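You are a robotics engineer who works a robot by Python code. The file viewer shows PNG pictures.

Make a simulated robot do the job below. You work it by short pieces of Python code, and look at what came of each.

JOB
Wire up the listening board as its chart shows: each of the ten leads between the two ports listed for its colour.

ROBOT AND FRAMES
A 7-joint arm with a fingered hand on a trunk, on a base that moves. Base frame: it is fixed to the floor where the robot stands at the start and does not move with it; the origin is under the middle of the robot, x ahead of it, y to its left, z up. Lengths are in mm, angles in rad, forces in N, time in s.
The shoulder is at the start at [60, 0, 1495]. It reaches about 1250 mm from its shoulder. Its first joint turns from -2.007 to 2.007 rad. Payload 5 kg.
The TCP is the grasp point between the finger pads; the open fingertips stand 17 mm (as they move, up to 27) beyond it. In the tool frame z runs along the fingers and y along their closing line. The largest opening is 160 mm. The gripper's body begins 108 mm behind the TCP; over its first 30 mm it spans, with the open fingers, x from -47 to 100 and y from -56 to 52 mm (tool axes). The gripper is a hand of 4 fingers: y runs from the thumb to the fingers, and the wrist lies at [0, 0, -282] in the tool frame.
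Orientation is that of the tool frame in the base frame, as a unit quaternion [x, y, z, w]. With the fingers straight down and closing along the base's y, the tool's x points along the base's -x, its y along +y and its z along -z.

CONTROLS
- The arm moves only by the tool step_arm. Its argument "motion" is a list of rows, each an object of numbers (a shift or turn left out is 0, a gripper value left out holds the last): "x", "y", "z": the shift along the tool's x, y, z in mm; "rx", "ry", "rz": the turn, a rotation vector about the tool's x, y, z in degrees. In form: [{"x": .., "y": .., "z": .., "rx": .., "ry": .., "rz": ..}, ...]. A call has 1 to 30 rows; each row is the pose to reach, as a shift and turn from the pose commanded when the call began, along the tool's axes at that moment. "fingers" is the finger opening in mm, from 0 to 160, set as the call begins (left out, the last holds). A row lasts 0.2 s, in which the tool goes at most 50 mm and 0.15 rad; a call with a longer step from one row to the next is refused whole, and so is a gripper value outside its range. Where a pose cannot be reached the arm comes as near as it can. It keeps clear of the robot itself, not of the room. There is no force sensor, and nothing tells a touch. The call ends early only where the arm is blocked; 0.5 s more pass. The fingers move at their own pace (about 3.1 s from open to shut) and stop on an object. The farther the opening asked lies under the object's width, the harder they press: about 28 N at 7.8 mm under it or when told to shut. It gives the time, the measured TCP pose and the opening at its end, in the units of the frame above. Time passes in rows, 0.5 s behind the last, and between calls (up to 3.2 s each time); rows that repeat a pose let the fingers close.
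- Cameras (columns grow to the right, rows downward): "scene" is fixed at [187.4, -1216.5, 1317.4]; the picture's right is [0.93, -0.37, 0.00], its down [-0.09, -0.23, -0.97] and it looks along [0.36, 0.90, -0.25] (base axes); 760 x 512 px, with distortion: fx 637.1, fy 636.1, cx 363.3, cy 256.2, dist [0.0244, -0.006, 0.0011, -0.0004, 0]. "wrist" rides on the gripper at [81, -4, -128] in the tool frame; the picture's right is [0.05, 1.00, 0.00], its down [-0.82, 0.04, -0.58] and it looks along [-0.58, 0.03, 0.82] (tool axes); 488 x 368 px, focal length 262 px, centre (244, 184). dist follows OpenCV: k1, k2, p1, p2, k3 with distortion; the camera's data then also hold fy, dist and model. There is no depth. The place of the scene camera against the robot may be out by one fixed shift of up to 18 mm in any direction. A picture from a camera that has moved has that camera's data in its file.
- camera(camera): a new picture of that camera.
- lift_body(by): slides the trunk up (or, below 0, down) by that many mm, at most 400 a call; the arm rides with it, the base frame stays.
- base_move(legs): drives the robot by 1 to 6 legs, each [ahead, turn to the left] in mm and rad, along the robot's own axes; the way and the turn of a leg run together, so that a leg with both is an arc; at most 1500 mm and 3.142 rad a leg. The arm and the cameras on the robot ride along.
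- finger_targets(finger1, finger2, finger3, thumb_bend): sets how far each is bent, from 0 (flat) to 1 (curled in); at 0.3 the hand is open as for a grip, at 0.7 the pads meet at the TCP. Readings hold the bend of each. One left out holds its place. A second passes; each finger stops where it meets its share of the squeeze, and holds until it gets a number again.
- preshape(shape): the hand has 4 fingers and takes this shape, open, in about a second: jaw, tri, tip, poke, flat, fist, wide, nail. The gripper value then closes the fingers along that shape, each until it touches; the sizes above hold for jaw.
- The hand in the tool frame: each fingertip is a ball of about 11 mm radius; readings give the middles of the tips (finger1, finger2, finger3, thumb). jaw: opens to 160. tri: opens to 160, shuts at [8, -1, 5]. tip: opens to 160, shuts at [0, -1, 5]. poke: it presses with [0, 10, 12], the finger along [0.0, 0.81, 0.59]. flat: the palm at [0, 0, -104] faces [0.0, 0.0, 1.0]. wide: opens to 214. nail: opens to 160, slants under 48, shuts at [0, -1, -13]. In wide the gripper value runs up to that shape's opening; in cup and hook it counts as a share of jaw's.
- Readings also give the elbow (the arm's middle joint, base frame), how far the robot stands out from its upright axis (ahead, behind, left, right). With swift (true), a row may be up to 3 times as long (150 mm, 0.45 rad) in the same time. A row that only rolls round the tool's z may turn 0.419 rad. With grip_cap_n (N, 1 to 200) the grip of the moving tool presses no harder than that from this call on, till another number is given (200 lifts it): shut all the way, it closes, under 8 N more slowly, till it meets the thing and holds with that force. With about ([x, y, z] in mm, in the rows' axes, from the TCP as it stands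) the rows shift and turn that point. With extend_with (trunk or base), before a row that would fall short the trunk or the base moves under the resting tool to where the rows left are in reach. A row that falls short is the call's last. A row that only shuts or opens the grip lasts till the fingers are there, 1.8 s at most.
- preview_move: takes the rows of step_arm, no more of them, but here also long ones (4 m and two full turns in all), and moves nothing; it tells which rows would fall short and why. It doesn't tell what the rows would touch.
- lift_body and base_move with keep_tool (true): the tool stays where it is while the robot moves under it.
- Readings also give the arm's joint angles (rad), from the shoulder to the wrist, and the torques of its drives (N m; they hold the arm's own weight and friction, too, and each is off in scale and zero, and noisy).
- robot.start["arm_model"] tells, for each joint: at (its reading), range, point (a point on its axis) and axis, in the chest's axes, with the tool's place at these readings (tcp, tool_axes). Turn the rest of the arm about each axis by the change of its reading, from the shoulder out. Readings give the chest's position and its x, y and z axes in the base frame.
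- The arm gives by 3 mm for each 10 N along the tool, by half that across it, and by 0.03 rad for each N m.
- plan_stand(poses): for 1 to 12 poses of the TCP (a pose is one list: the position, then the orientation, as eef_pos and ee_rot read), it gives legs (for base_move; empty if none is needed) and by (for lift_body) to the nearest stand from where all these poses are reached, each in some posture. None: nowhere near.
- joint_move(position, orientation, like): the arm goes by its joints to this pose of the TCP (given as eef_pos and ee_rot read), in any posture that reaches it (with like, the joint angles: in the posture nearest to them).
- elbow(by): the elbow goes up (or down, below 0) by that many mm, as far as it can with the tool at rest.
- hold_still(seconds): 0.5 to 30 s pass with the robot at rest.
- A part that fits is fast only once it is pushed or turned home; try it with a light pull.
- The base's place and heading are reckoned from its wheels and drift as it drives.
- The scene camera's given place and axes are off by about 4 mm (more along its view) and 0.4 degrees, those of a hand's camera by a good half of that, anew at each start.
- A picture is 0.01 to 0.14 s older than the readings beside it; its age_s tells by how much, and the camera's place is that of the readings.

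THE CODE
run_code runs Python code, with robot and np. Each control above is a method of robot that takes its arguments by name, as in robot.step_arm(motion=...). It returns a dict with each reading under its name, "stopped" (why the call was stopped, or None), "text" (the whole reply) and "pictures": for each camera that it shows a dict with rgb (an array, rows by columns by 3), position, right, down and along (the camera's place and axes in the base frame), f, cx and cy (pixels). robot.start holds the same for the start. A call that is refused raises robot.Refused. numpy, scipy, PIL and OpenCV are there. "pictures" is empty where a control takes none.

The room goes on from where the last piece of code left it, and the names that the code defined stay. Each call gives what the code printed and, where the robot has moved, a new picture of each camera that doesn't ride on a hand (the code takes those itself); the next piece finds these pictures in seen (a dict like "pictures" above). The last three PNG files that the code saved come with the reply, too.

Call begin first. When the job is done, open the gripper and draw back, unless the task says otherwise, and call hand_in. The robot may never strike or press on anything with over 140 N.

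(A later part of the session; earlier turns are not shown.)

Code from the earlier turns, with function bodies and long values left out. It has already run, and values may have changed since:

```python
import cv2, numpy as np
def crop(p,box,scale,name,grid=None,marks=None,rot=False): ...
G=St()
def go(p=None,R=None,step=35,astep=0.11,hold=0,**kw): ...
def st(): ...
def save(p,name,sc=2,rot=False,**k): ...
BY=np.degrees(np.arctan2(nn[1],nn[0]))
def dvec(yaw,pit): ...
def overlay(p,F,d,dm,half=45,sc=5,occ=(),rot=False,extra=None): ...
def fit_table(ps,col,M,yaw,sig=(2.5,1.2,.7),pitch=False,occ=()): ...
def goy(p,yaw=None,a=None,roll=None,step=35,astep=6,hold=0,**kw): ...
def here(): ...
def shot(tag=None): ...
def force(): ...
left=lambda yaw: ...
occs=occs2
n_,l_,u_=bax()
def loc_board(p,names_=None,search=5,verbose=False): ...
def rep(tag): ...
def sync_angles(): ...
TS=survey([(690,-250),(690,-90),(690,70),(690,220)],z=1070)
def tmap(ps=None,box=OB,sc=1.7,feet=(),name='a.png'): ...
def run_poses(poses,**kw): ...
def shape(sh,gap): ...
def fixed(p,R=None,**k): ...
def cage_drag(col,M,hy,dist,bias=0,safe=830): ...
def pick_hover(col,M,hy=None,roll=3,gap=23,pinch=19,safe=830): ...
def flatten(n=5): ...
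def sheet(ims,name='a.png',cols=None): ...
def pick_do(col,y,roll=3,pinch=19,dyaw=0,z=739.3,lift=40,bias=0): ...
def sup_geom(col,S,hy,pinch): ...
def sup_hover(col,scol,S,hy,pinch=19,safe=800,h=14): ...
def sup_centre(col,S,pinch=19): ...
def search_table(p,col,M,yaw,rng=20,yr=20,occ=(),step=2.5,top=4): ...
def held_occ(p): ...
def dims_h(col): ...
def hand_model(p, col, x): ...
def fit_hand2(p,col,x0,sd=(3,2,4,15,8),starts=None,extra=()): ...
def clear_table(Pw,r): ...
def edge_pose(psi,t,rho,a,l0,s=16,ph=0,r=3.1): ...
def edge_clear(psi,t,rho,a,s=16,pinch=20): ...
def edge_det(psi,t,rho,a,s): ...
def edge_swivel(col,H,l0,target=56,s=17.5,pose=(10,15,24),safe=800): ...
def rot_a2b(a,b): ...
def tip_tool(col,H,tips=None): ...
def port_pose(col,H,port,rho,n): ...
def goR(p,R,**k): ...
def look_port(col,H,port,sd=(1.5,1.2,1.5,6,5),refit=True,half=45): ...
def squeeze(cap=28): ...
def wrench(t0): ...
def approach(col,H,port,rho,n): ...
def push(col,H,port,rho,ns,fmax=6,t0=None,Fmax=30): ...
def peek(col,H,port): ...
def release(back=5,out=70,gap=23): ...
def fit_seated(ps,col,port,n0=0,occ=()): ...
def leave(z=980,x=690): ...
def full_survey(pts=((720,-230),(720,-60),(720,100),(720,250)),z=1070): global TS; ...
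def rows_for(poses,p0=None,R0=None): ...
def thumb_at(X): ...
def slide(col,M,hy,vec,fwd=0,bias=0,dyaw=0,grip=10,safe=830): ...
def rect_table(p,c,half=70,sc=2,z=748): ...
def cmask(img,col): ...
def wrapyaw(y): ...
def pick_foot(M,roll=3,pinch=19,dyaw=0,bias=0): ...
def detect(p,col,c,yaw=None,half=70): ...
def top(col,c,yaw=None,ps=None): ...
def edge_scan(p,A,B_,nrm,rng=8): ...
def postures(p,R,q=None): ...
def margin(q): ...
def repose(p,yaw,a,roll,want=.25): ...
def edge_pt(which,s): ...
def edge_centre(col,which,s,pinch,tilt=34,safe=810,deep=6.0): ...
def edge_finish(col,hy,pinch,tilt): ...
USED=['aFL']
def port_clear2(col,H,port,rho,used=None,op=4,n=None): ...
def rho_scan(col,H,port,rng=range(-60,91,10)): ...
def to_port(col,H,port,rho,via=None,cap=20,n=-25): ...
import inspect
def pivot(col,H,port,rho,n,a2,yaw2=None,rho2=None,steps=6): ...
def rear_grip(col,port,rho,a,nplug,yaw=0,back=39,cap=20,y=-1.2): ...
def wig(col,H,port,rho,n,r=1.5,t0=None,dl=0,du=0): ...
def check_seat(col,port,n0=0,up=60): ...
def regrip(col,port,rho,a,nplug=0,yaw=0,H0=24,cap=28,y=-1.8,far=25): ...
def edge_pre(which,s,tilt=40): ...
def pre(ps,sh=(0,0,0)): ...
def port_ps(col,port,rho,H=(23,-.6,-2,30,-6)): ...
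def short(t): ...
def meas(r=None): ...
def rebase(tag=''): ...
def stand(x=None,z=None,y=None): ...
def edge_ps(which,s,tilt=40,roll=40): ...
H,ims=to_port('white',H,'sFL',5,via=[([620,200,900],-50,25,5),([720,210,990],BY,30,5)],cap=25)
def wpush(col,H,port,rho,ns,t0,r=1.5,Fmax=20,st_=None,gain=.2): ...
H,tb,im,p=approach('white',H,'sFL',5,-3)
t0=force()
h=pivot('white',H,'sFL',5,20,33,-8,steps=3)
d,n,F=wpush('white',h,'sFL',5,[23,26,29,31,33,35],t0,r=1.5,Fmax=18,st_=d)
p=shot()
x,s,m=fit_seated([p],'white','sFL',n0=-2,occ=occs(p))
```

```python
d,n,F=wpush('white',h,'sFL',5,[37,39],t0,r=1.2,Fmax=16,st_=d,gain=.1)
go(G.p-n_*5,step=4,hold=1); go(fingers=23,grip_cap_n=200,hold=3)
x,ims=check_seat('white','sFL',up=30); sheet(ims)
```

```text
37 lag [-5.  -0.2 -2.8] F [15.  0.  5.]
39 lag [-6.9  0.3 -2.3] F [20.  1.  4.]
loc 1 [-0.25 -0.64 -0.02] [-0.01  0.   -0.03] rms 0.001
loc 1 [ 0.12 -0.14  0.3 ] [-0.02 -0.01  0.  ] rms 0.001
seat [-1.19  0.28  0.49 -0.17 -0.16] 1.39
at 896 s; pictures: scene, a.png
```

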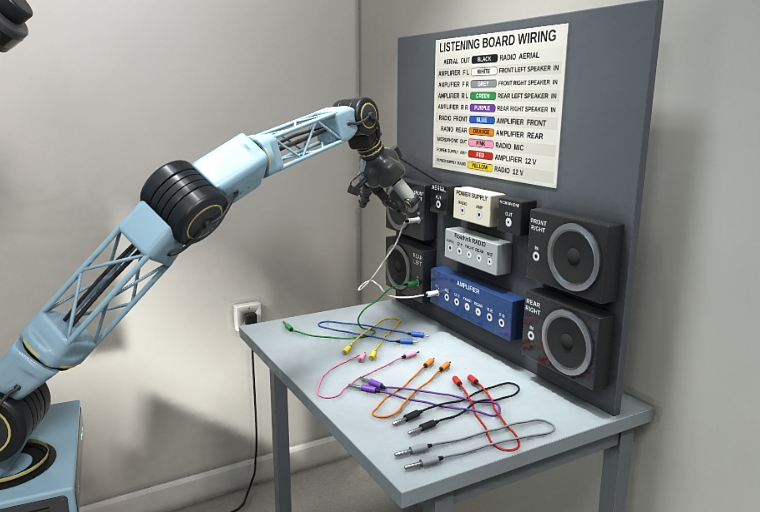

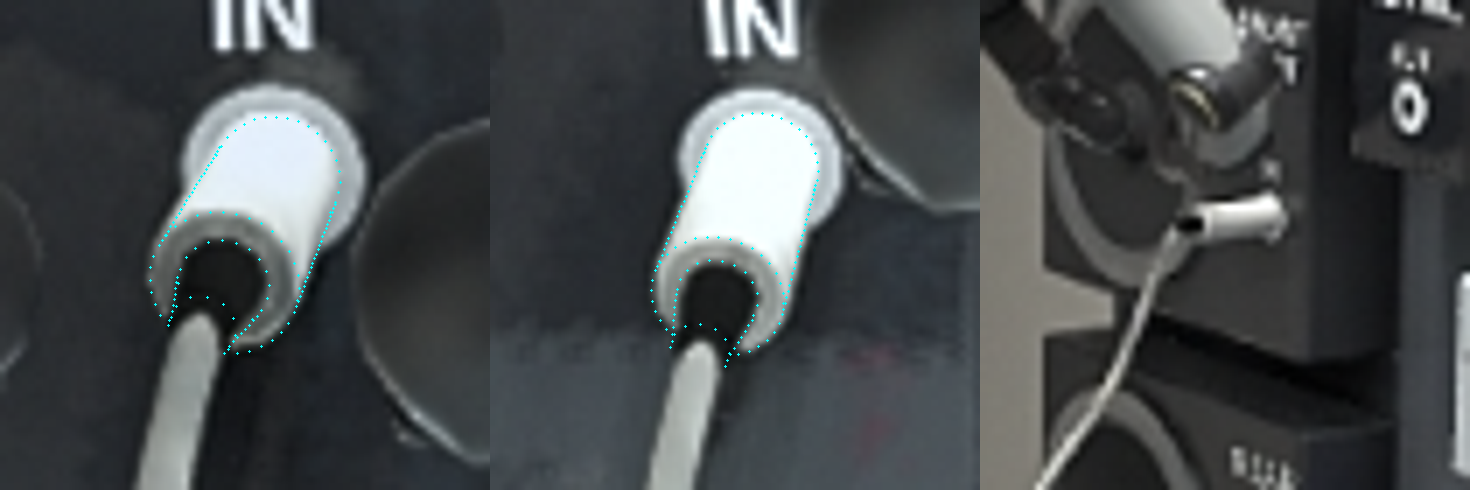

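```python
USED.append('sFL')
def leave(z=1000,x=690):
    goy(here()-n_*50+[0,0,40],step=15); goy([x,here()[1],max(z,here()[2])],BY,15,0,step=25)
leave()
stand(z=722)
full_survey(pts=((690,60),(690,230))); G2=top('green',(579,272),100)
tmap(box=(450,-50,930,400),sc=2,feet=[pick_foot(G2,pinch=22)])
```

```text
trunk kept to [0.  1.3 0.8] [ 0.33 -0.06 -0.17] [-102.6, -1.0, 0.001] 722.7 None
green [ 556.73  271.47 -265.38] 1.13
at 912 s; pictures: scene, a.png
```

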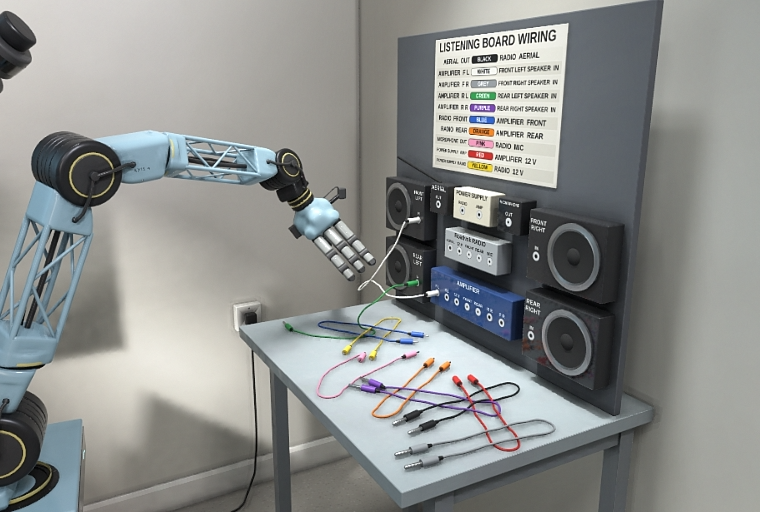

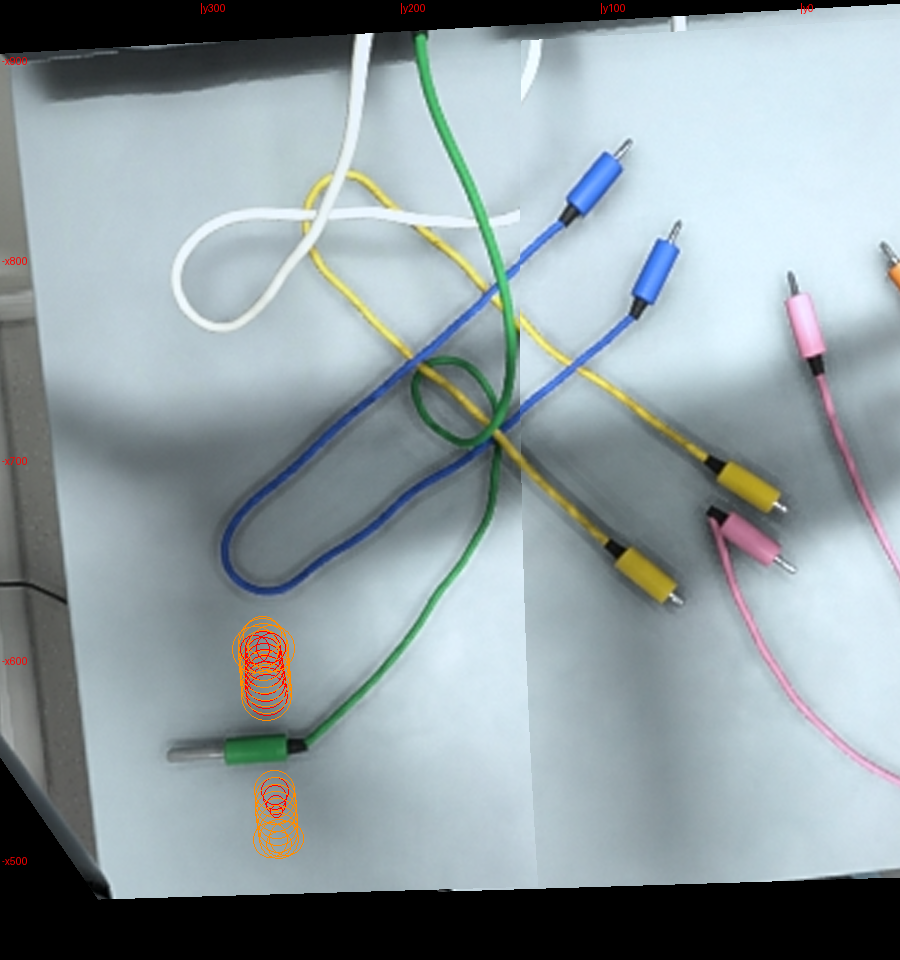

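```python
G2[2]=91.
goy([600,250,930],-90,0,3); shape('nail',23); goy([570,262,900],91,0,3); st()
y,s,im,p=pick_hover('green',G2,pinch=22); st()
assert s>.7
h,s,im2=pick_do('green',y,pinch=22)
sheet([im,im2,save(shot(),None,1.3,rot=True)])
```

```text
t 930.4 pos [572.2 261.8 898.9] err [ 2.13 -0.52 -0.48] rerr(deg) [ 0.27  0.   -0.03] gap 23.1 q [0.37, 0.831, 1.583, 1.279, -0.806, 1.799, -2.159]
hover green [559.33 271.02  94.27] 0.87 moved [ 2.6  -0.45]
t 933.8 pos [555.6 266.6 765.9] err [ 1.43  2.02 -1.1 ] rerr(deg) [ 0.43  0.   -0.2 ] gap 23.1 q [0.443, 0.906, 1.538, 1.559, -0.857, 1.573, -2.059]
down [-0.34 -0.    1.4 ] [  0.72 -34.02  15.6  -12.91  -0.05   0.08   0.25]
nail gap 3.7 bend [0.27, 0.74, 0.2, 0.59] tips [[29.6, 95.5, 4.6], [0.2, 10.4, -11.4], [-29.8, 103.3, 2.2], [0.3, -17.1, -14.3]]
inhand [-10.03  -2.15   1.21  -1.52  -0.12] 1.26
at 943 s; pictures: scene, a.png
```

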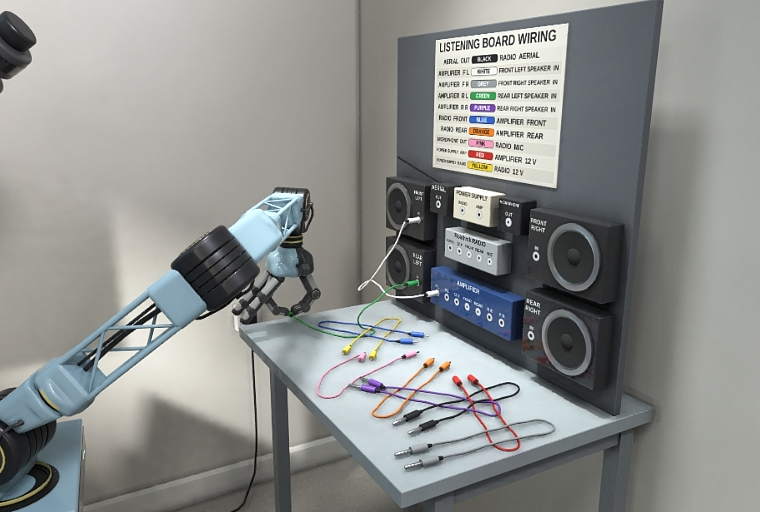

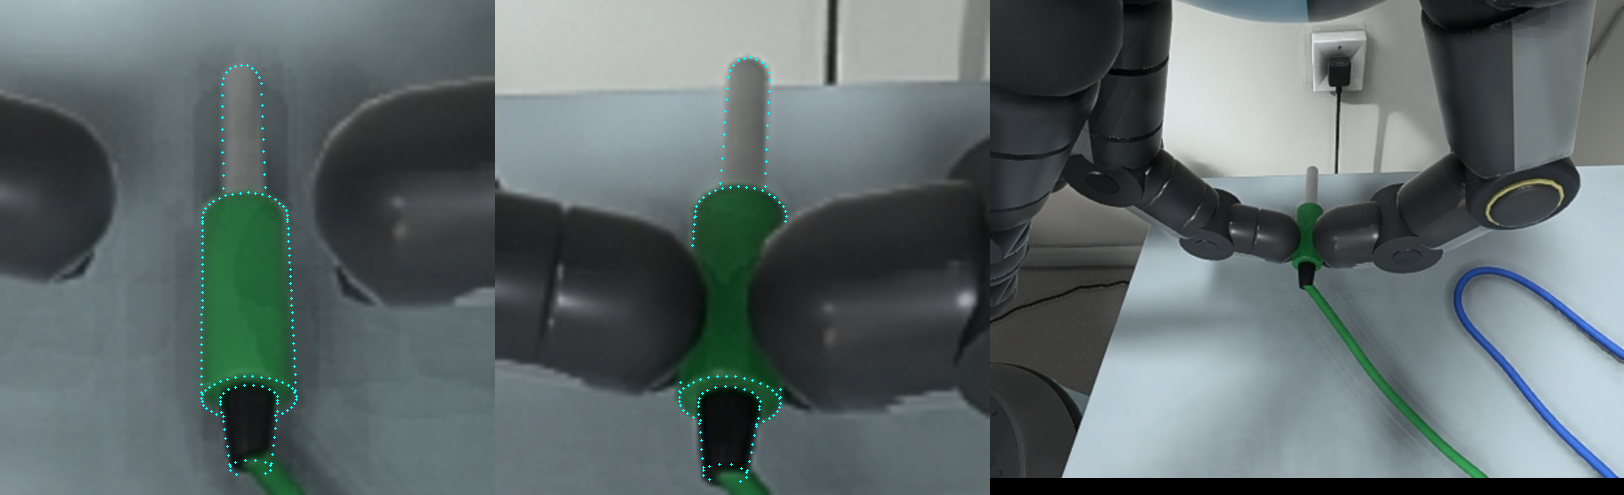

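```python
goy([530,235,800],step=12); goy([520,205,800],-83,0,8,step=12,astep=5); st()
r=pre(edge_ps('F',240)); print(r)
sheet([save(shot(),None,1.3,rot=True)])
```

```text
t 954.1 pos [520.6 206.3 800.9] err [1.43 1.84 0.85] rerr(deg) [ 0.08 -0.2   0.16] gap 126.3 q [0.157, 0.178, 0.593, 1.798, -0.161, 1.061, 0.367]
ok
at 954 s; pictures: scene, a.png
```

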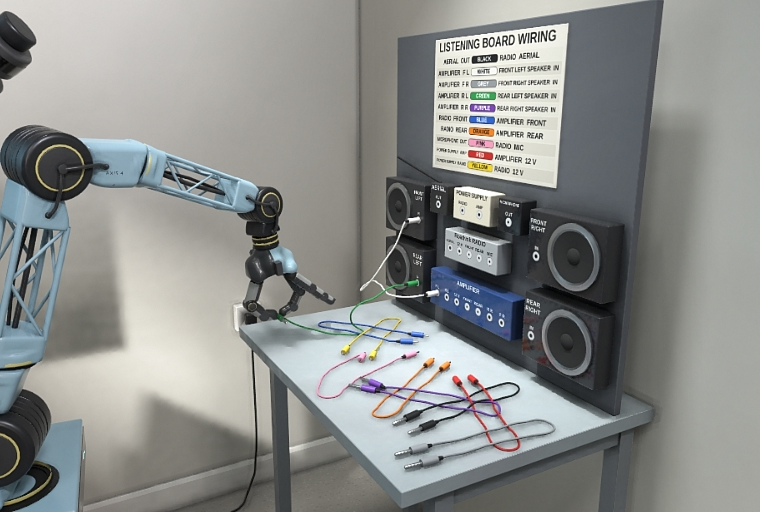

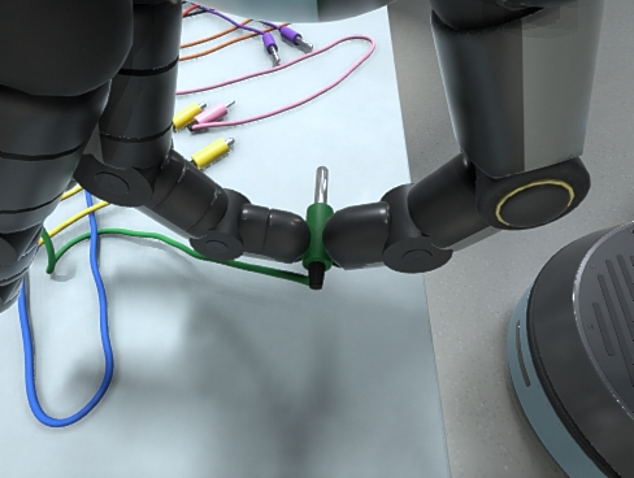

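```python
H,ims=edge_centre('green','F',240,23,tilt=42,safe=800)
rho_scan('green',H,'aRL',range(20,71,5))
sheet(ims)
```

```text
t 958.8 pos [454.1 186.1 752.4] err [-0.64  1.35 -0.59] rerr(deg) [ 0.11 -0.07 -0.12] gap 126.2 q [0.028, -0.159, 0.464, 2.388, -0.574, 0.274, 0.852]
edge scan [ 3.4  3.2  1.2 -1.2  1.6  1.6  0.8  1.8  1.6]
press -2.8298339661216705
eased 1.3458745873308475 12.6
gap 7.6
inhand [24.23 -1.13  0.32 34.95 -5.78] 1.23 | alt [(np.float64(1.17), [27.2, -0.5, 2.0, 53.2, -3.1])]
[(20, (3.9, 3, -1.7, 1)), (25, (3.9, 3, 1.4, 1)), (30, (4.7, 3, 4.2, 1)), (35, (7.2, 0, 7.0, 1)), (40, (7.2, 0, 9.5, 1)), (45, (7.2, 0, 11.7, 1)), (50, (7.2, 0, 13.7, 1)), (55, (7.3, 0, 15.5, 1)), (60, (7.6, 0, 17.1, 1)), (65, (7.8, 0, 18.8, 1)), (70, (6.9, 3, 20.1, 1))]
at 973 s; pictures: scene, a.png
```

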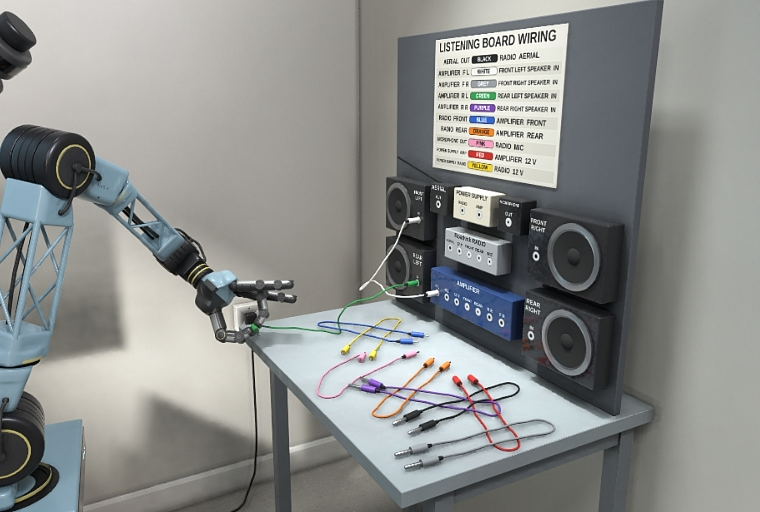

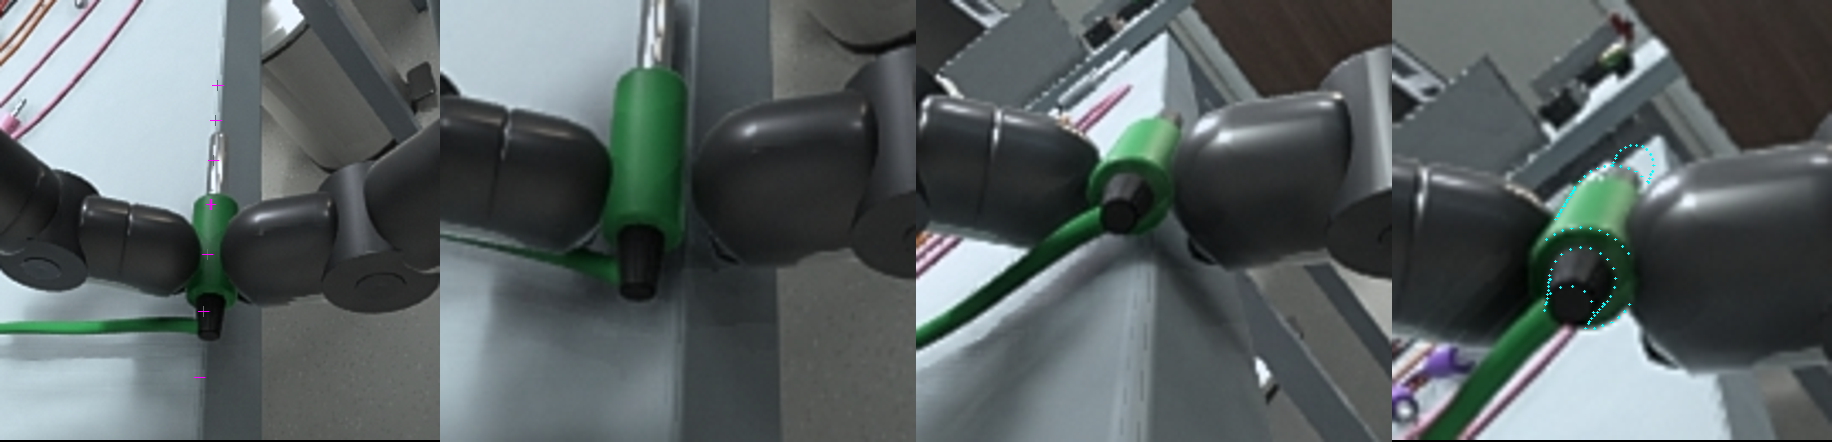

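```python
H[3]=39
goy(here()+[40,0,30],a=20,roll=15,step=12,astep=4)
print([(dz,short(pre(port_ps('green','aRL',42,H),(0,0,-dz)))) for dz in (-60,0,50)])
H,ims=to_port('green',H,'aRL',42,via=[([590,130,850],-45,25,20),([690,50,870],BY,35,38)],cap=25)
sheet(ims)
```

```text
[(-60, 'ok'), (0, 'ok'), (50, '5B')]
gap 5.0
fingers gap 130.1 bend [0.0, 0.74, 0.0, 0.86] tips [[29.9, 125.8, -16.3], [-0.2, 12.6, -13.2], [-29.6, 126.2, -15.5], [-0.1, -16.3, -13.7]]
t 986.9 pos [831.5  76.7 835.3] err [ 0.99  0.72 -2.67] rerr(deg) [ 0.13 -0.14 -0.03] gap 130.2 q [0.389, 0.546, 0.368, 1.464, 0.963, 0.752, -2.241]
loc 2 [ 1.3  -1.31  0.73] [-0.06  0.01 -0.02] rms 0.006
inhand [25.45 -0.96  1.32 33.75 -6.82] 0.97 | alt [(np.float64(0.83), [25.1, -0.6, 1.4, 37.4, -3.2])]
tip n,l,u [-22.22  -4.54   2.06] dir deg [-4.33  3.29] hand off [ 2.29 -0.59 -1.95]
at 987 s; pictures: scene, a.png
```

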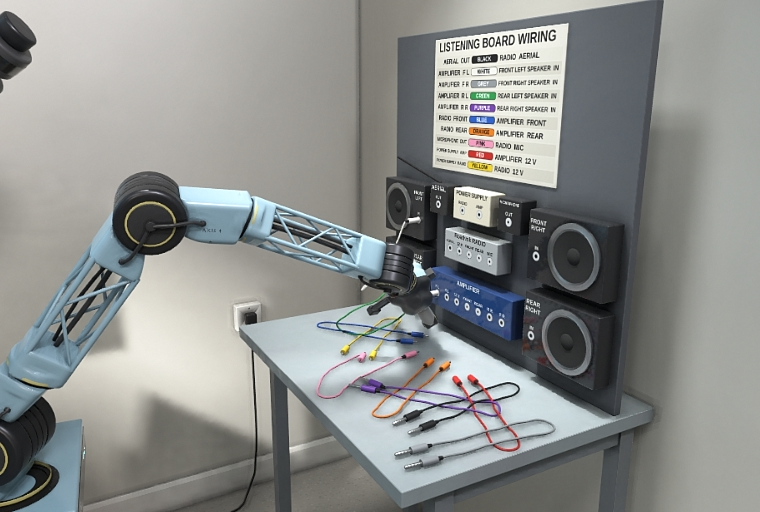

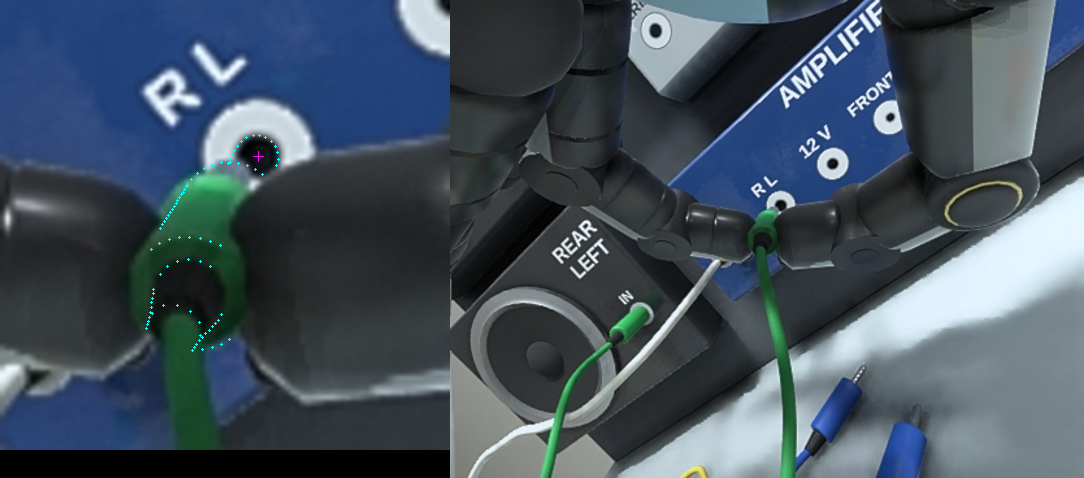

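```python
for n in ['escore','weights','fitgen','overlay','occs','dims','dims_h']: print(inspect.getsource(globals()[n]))
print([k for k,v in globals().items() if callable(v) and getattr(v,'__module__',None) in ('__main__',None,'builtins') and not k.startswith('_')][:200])
go(G.p-n_*12+u_*18,step=8,hold=2); p=shot(); sheet([crop(p,(205,150,285,230),10,None,rot=True)])
```

```text
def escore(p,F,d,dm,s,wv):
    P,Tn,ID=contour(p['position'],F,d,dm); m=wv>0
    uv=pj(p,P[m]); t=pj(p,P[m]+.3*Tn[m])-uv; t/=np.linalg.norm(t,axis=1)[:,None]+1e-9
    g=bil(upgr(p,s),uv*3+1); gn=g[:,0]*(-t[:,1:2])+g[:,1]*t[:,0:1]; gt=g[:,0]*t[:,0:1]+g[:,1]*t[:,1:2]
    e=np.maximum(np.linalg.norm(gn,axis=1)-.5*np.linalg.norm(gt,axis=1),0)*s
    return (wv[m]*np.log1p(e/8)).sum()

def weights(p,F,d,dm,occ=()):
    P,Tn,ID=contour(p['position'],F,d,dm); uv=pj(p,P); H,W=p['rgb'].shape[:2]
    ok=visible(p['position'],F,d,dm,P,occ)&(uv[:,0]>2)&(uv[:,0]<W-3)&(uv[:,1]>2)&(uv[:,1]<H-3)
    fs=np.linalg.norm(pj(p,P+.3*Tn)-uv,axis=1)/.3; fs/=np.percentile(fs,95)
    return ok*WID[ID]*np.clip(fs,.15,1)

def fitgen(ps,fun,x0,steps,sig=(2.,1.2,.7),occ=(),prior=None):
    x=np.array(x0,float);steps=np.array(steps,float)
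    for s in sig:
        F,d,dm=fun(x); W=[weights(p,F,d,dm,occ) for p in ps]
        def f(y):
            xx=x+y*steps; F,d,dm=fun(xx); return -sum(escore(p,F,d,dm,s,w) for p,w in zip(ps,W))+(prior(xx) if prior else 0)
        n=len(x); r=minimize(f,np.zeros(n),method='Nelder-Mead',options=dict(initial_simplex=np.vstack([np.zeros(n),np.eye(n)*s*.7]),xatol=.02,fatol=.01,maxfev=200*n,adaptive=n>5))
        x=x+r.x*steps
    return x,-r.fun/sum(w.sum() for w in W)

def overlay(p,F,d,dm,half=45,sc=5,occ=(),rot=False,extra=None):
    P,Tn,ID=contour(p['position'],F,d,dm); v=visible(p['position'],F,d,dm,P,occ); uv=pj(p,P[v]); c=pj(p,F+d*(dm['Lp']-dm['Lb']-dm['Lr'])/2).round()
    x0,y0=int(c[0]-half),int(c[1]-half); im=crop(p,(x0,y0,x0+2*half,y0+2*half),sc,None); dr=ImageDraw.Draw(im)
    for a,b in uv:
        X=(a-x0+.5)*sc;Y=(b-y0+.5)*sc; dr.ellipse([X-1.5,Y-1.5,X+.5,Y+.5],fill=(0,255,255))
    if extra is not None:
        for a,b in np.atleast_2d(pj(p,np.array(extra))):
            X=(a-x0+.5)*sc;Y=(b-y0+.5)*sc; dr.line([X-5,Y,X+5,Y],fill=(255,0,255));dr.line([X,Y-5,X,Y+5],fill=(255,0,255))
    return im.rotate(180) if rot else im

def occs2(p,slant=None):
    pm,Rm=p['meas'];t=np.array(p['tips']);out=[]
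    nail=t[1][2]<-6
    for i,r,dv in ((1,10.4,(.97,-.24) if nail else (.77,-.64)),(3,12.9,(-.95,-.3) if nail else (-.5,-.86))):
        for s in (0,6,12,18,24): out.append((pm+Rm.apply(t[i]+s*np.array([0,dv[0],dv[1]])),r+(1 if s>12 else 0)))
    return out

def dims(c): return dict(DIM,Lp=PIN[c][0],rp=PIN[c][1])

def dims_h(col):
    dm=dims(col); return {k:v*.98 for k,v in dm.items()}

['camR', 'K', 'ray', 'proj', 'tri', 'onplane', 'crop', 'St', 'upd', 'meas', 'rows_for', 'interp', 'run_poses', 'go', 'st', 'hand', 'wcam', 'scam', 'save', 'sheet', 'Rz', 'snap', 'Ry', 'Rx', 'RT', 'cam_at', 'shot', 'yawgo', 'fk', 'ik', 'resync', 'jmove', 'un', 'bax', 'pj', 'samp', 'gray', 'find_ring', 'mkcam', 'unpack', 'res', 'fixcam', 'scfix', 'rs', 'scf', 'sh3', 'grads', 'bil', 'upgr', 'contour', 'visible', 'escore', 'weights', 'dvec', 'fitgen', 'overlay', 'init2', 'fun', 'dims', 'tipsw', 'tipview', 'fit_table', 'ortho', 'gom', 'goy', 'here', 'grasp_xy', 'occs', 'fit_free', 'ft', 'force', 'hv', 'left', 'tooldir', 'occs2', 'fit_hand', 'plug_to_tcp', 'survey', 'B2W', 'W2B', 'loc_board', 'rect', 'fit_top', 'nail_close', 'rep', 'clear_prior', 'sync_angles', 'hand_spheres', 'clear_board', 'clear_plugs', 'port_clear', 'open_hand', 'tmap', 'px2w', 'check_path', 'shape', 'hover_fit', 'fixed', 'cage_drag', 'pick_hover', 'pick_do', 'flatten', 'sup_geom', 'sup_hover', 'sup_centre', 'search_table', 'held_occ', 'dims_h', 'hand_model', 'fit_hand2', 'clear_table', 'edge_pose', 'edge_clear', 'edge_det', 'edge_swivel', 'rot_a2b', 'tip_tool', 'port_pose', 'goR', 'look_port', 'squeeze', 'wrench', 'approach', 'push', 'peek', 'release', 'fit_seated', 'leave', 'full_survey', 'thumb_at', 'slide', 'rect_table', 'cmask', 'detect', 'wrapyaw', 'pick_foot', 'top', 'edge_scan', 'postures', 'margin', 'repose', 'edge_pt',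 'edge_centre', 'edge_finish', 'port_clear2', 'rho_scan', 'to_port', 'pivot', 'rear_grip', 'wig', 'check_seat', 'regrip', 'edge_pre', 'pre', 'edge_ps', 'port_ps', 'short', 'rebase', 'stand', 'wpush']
at 988 s; pictures: scene, a.png
```

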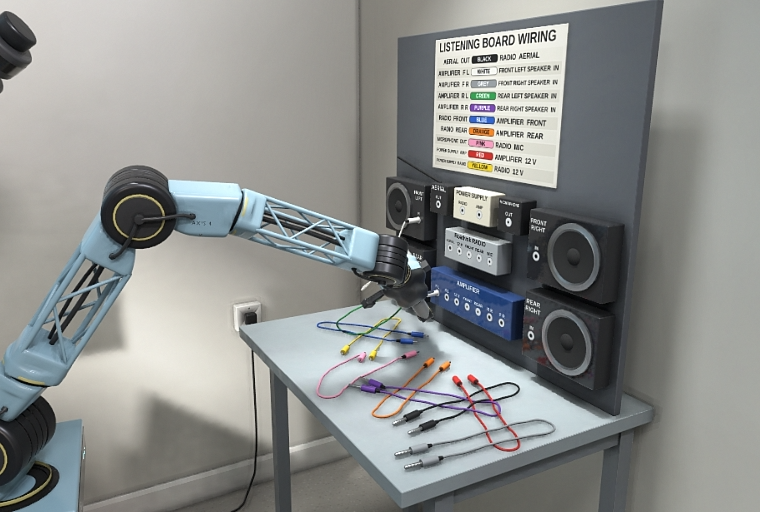

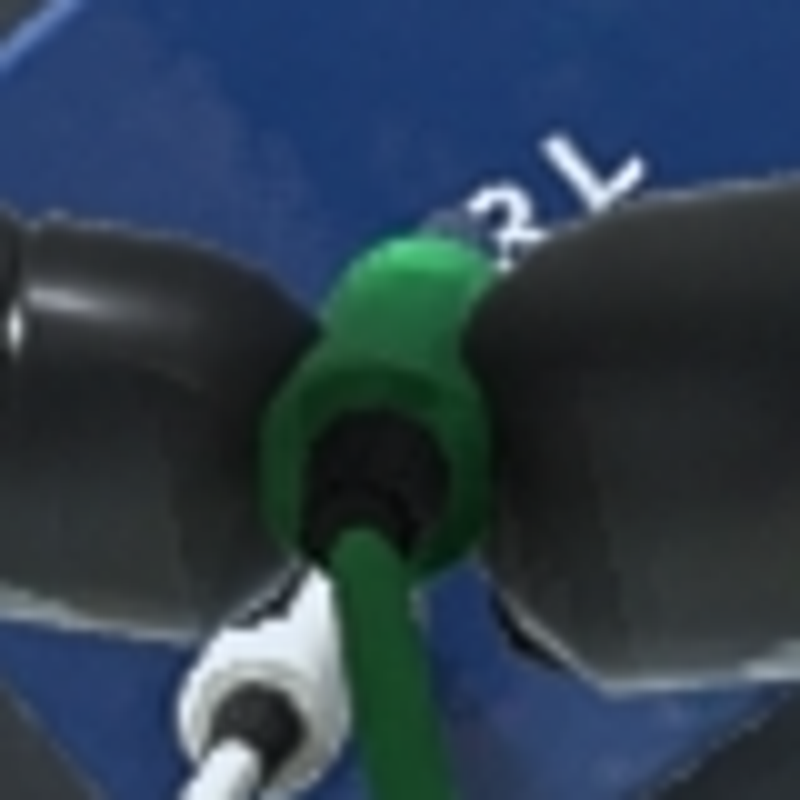

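```python
def med_fit(col,H,ps,sd=(2,1.5,2.5,9,6)):
    p={k:v for k,v in ps[-1].items() if not isinstance(k,tuple)}; p['rgb']=np.median([q['rgb'] for q in ps],axis=0).astype(np.uint8); p['tips']=np.mean([q['tips'] for q in ps],axis=0).tolist(); G.tips=p['tips']
    H,s,m=fit_hand2(p,col,H,sd=sd); return H,s,overlay(p,*m,half=36,sc=7,occ=occs(p),rot=True)
def multi(col,H,offs=((0,-20),(18,-20),(18,5),(0,22),(0,0)),**k):
    p0=G.p.copy(); ps=[]
    for dl,du in offs: go(p0-l_*dl+u_*(du+0),step=14,hold=1); ps.append(shot())
    return med_fit(col,H,ps,**k)
H,s,im=multi('green',[24.5,-.8,.5,42,-4],offs=((14,0),(14,14),(28,-10),(0,14),(0,0)))
sheet([im])
```

```text
inhand [25.45 -0.55  1.5  36.76 -2.95] 0.86 | alt [(np.float64(0.7), [25.8, -0.3, 1.9, 41.3, -0.9])]
at 992 s; pictures: scene, a.png
```

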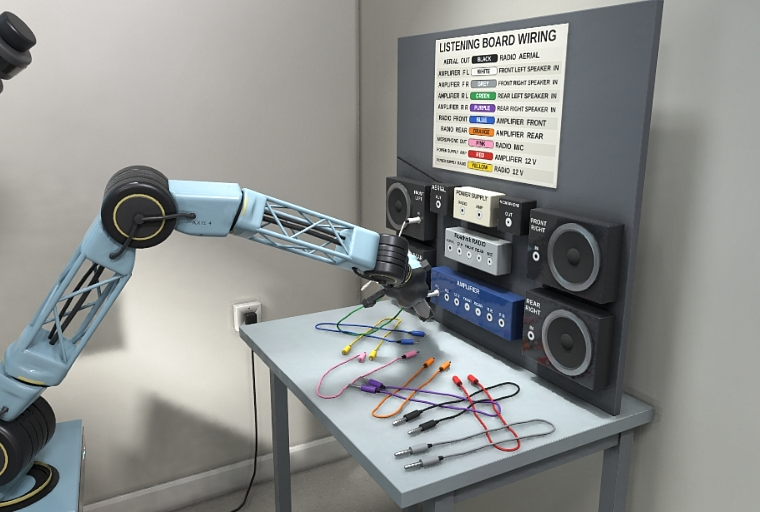

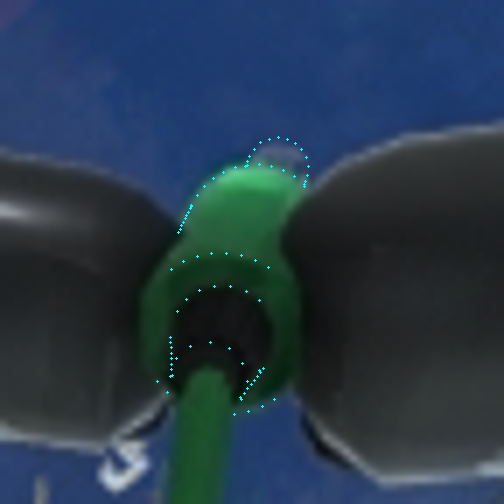

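```python
def approach(col,H,port,rho,n,refit=False):
    T_,R=port_pose(col,H,port,rho,n); goR(T_,R,step=6,hold=2); return look_port(col,H,port,refit=refit,sd=(.7,.5,.7,2,2))
def line_up(col,H,port,rho,n=-3,tol=1.2,tries=4):
    for k in range(tries):
        H,tb,im,p=approach(col,H,port,rho,n if k else n-5)
        if k and np.abs(tb[1:]).max()<tol: break
    return tb,im
def depth(col,port,n0):
    p=shot(); loc_board(p); x,s,m=fit_seated([p],col,port,n0=n0,occ=occs(p)); print('depth',x,round(s,2)); return x,overlay(p,*m,half=40,sc=5,rot=True)
rho_scan('green',H,'aRL',range(30,61,5))
tb,im=line_up('green',H,'aRL',45)
t0=force(); ok=push('green',H,'aRL',45,[1,5],t0=t0,Fmax=8); assert ok
d,n,F=wpush('green',H,'aRL',45,[9,13,17,21],t0,r=1.2,Fmax=12)
x,im2=depth('green','aRL',-10); sheet([im,im2])
```

```text
[(30, (1.2, 3, 5.0, 1)), (35, (6.6, 3, 7.8, 1)), (40, (10.4, 0, 10.3, 1)), (45, (10.4, 0, 12.5, 1)), (50, (10.4, 0, 14.6, 1)), (55, (10.5, 0, 16.4, 1)), (60, (7.9, 3, 18.0, 1))]
loc 2 [-0.89 -1.89  0.49] [ 0.06 -0.01 -0.05] rms 0.018
tip n,l,u [-9.97 -0.88  1.89] dir deg [-0.04  0.41] hand off [ 0.48 -1.62 -0.35]
loc 1 [ 0.02 -1.26 -0.44] [ 0.01  0.01 -0.02] rms 0.002
tip n,l,u [-2.39  0.14 -0.49] dir deg [-0.13  0.33] hand off [ 1.11 -1.28 -1.09]
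1 lag [-0.8  0.2 -1.4] F [-1. -1.  1.] rot [ 0.2 -0.3 -0.1]
5 lag [-1.8  0.4  0.9] F [-1. -1.  1.] rot [ 0.2 -0.3 -0.1]
9 lag [-0.4  0.8  0.8] F [-1. -0.  2.]
13 lag [-0.8  1.   0.3] F [ 1. -1.  3.]
17 lag [0.9 0.9 0.2] F [ 1. -1.  1.]
21 lag [-0.3  0.3  0. ] F [ 4. -1.  3.]
depth [-9.42  0.06 -0.06 -0.28  0.26] 1.08
at 1005 s; pictures: scene, a.png
```

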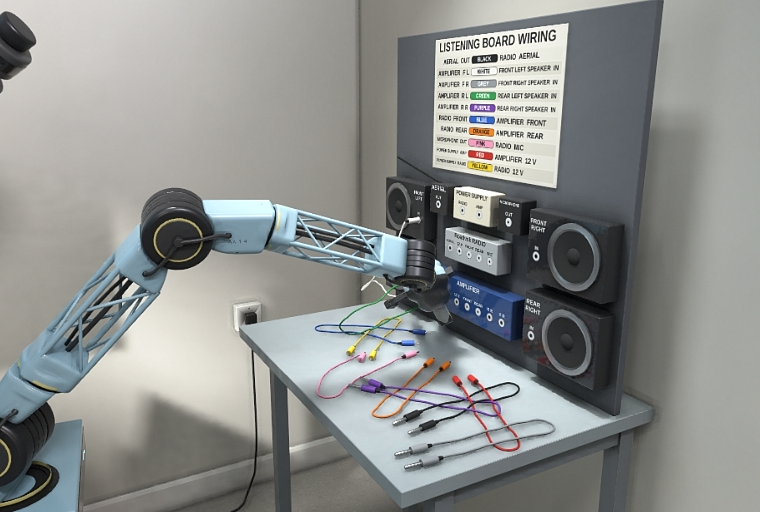

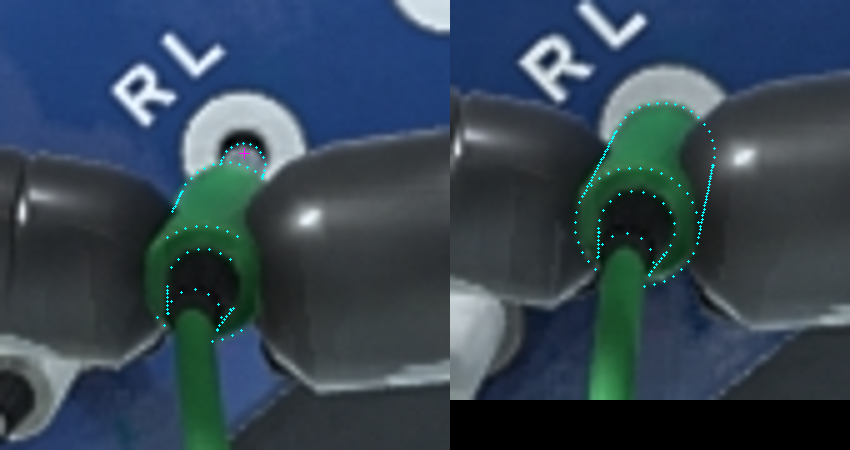

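```python
d,n,F=wpush('green',H,'aRL',45,[24,27,29,31,33,35,37,39],t0,r=1.5,Fmax=16,st_=d,gain=.15)
x,im2=depth('green','aRL',-1); print(d); sheet([im2])
```

```text
24 lag [-3.7  1.4 -0.7] F [ 7. -1.  2.]
27 lag [-2.   1.3 -1.2] F [ 5. -3.  3.]
29 lag [-2.1  1.1 -1.5] F [ 6. -3.  3.]
31 lag [-2.5  2.1 -0.7] F [ 2. -2.  1.]
33 lag [-2.5  1.5 -2.5] F [ 7. -1.  1.]
35 lag [-2.7  2.1 -1. ] F [5. 0. 3.]
37 lag [-4.3  2.2 -1.1] F [13. -1.  4.]
39 lag [-5.8  2.3 -1.3] F [15. -2.  2.]
depth [-0.2   0.16  0.06 -0.74  0.5 ] 1.01
[ 2.52 -3.  ]
at 1020 s; pictures: scene, a.png
```

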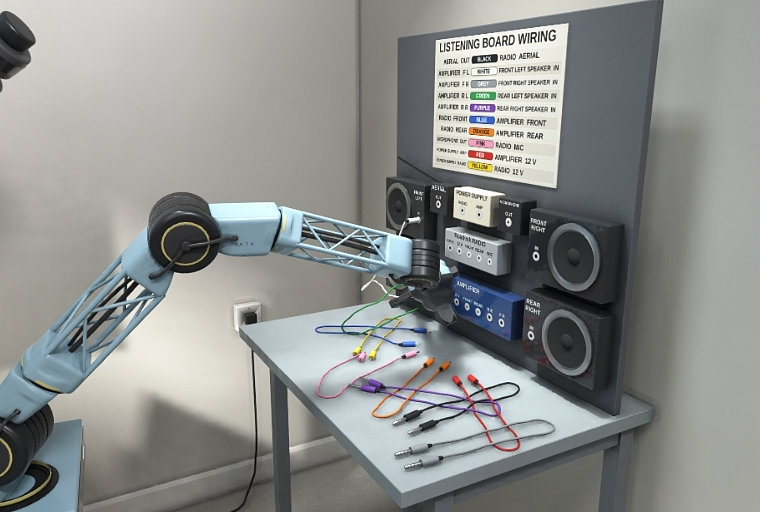

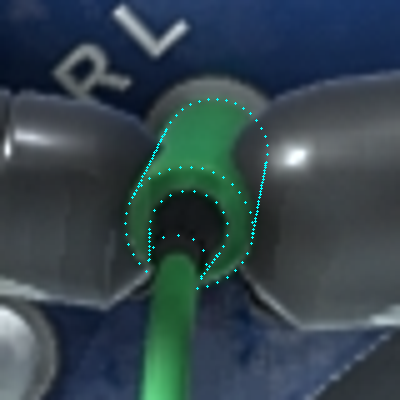

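```python
def let_go(col,port,back=4,gap=22,check=True):
    go(G.p-n_*back,step=4,hold=1); go(fingers=gap,grip_cap_n=200,hold=3)
    zt=G.R.apply([0,0,1]); side=zt-n_*(zt@n_); side/=np.linalg.norm(side)
    go(G.p-n_*14-side*6,step=7,hold=1); go(G.p-n_*10-side*30,step=10,hold=2); p1=shot(); loc_board(p1,verbose=True)
    go(G.p-n_*15-side*35,step=12,hold=2); p2=shot(); loc_board(p2,verbose=True)
    x,s,m=fit_seated([p1,p2],col,port,n0=0,occ=occs(p1)); print('seat',x,round(s,2)); sync_angles()
    return x,[overlay(p1,*m,half=35,sc=6,rot=True),overlay(p2,*m,half=35,sc=6,rot=True)]
x,ims=let_go('green','aRL'); USED.append('aRL'); sheet(ims,'b.png')
leave(); full_survey(pts=((690,-250),(690,-80),(690,80),(690,230))); tmap()
```

```text
loc 1 [ 0.28 -0.05 -0.85] [0.01 0.02 0.  ] rms 0.0
loc 2 [ 1.14 -0.7  -0.48] [-0.03  0.03 -0.03] rms 0.014
seat [-0.31  0.13 -0.18 -0.73  0.9 ] 1.05
at 1046 s; pictures: scene, b.png, a.png
```

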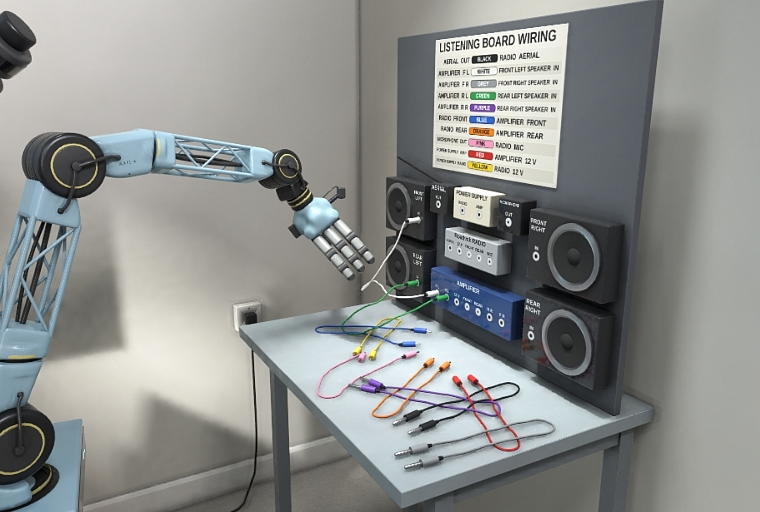

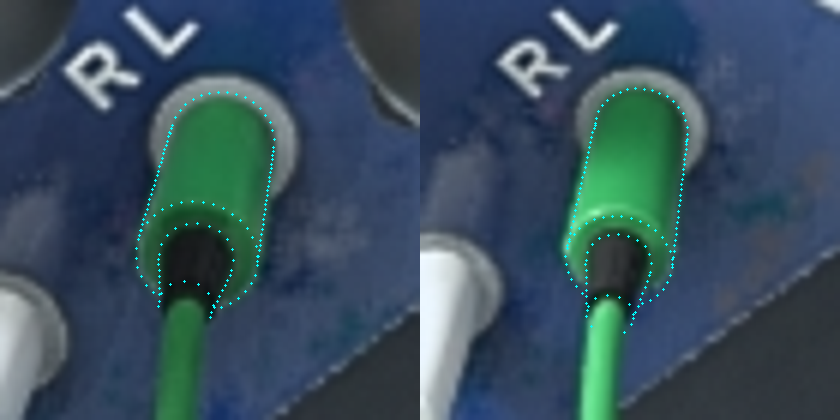

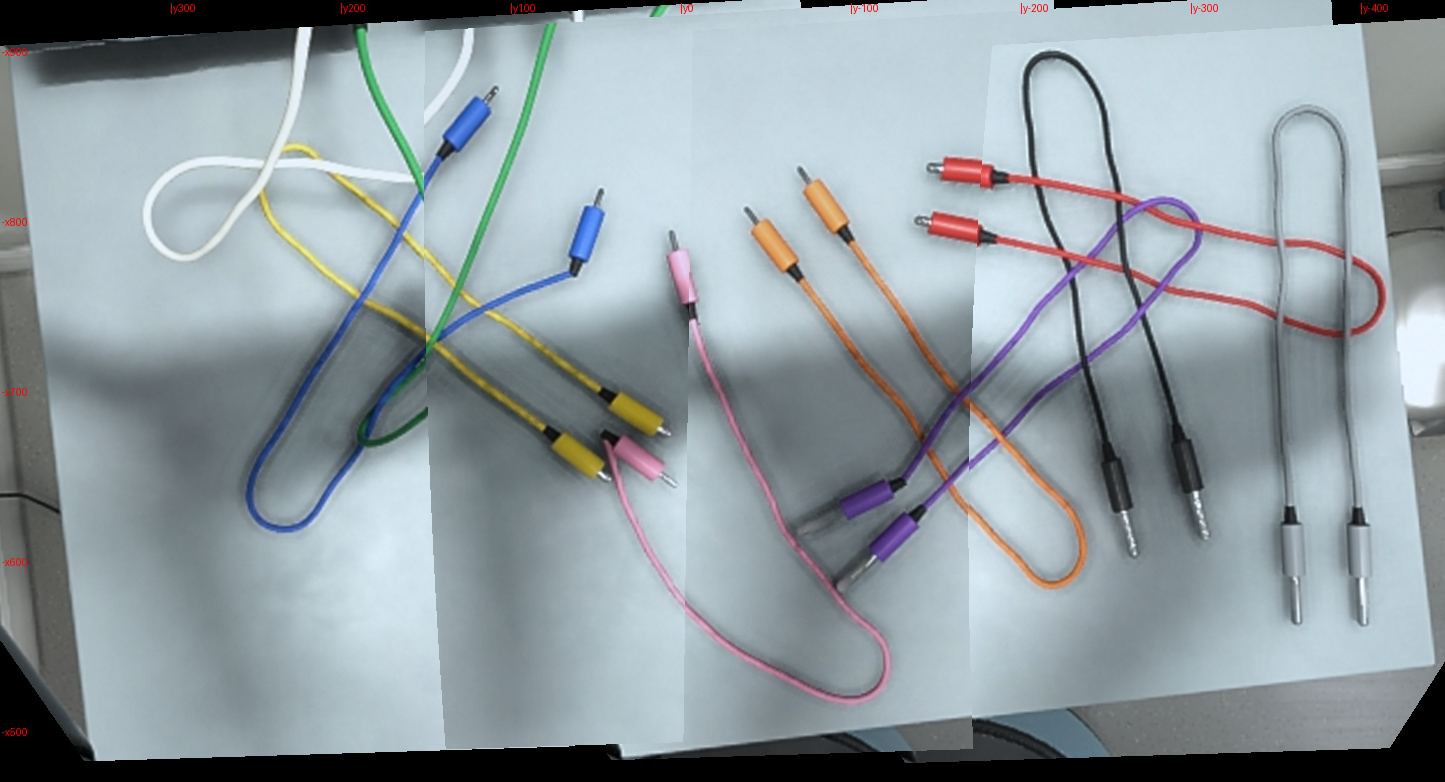

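```python
R1=top('red',(829,-166),84); R2=top('red',(796,-160),78)
tmap(ps=TS[:1],box=(570,-440,920,-30),sc=3.6,feet=[pick_foot(R1,pinch=22)])
```

```text
red [ 828.67 -168.24   84.95] 1.51
red [ 795.65 -160.85   78.79] 1.53
at 1046 s; pictures: a.png
```

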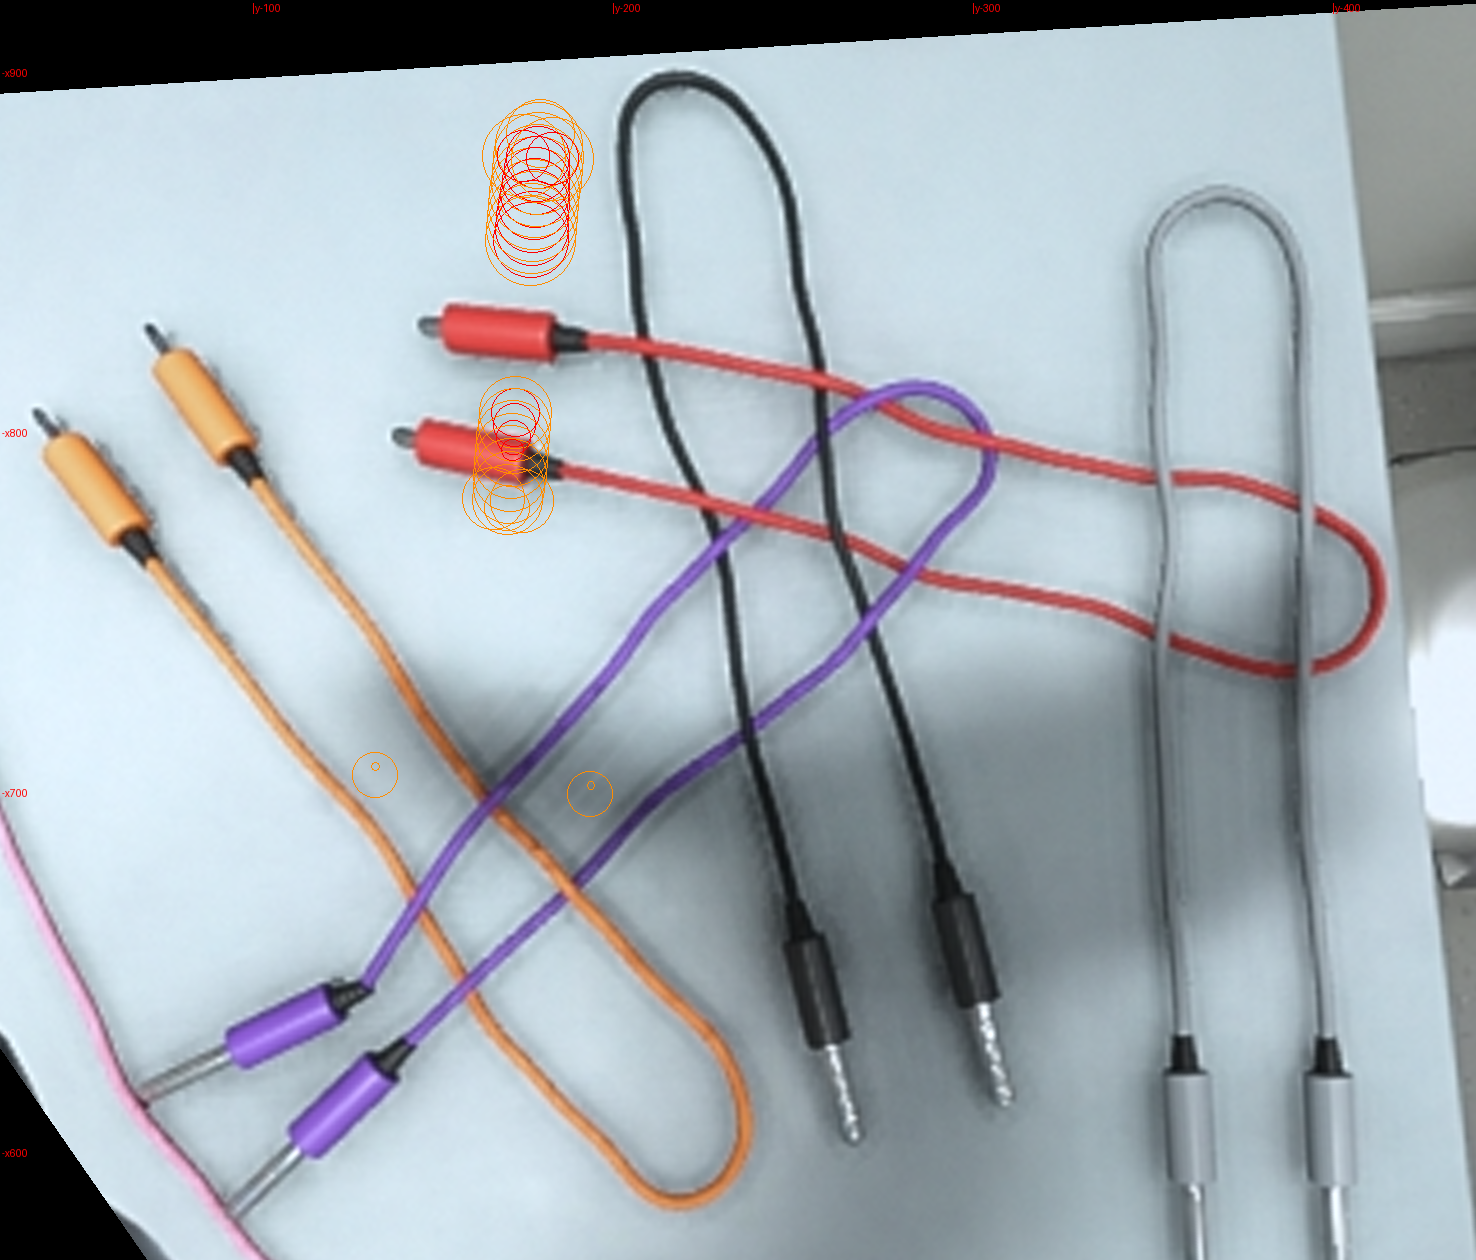

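```python
def shove(c,hy,moves,gap=2,z=760.3,safe=840,look=None):
    goy([*here()[:2],max(safe,here()[2])]); shape('tip',gap)
    c=np.r_[c[:2],0]+left(hy)*1.2; goy([*c[:2],safe],hy,0,0); goy([*c[:2],790],step=15,hold=2); st(); ims=[]
    if look is not None:
        p=shot(); ds=[]
        for col,M in look:
            y,s,m=fit_table([p],col,np.r_[M[:2],0],M[2],sig=(2.2,1.2,.7),occ=occs(p)); print(col,y,round(s,2))
            if s>.7 and np.linalg.norm(y[:2]-M[:2])<6: ds.append(y[:2]-M[:2])
        if ds: c[:2]+=np.mean(ds,0)
        ims.append(save(p,None,1.2,rot=True))
    goy([*c[:2],775],step=8,hold=1); fixed([*c[:2],z+4],step=5,hold=1); e=meas()[0]-[*c[:2],z+4]; print('down',e); assert e[2]<4
    fixed([*c[:2],z],step=4,hold=1); print('down',meas()[0]-[*c[:2],z]); ims.append(save(shot(),None,1.2,rot=True))
    for v in moves: fixed([c[0]+v[0],c[1]+v[1],z],step=6,hold=1)
    go(G.p+[0,0,40],step=12,hold=1); ims.append(save(shot(),None,1.2,rot=True)); return ims
hy=82-90.; dn=dvec(hy,0)
goy([700,-100,950],-90,0,0)
ims=shove((R1[:2]+R2[:2])/2+[0,0],hy,[dn*16,-dn*27,-dn*22],look=[('red',R1),('red',R2)])
sheet(ims)
```

```text
t 1063.5 pos [ 810.5 -161.9  790.6] err [-2.24  0.09 -0.46] rerr(deg) [ 0.11 -0.12 -0.02] gap 0.1 q [0.274, 0.899, 0.272, 0.627, -0.209, 1.634, -1.545]
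red [ 823.68 -160.2    62.83] 0.28
red [ 794.24 -161.87   78.79] 1.21
down [ 2.08 -0.02  0.  ]
down [ 1.18 -0.82  0.7 ]
at 1071 s; pictures: scene, a.png
```

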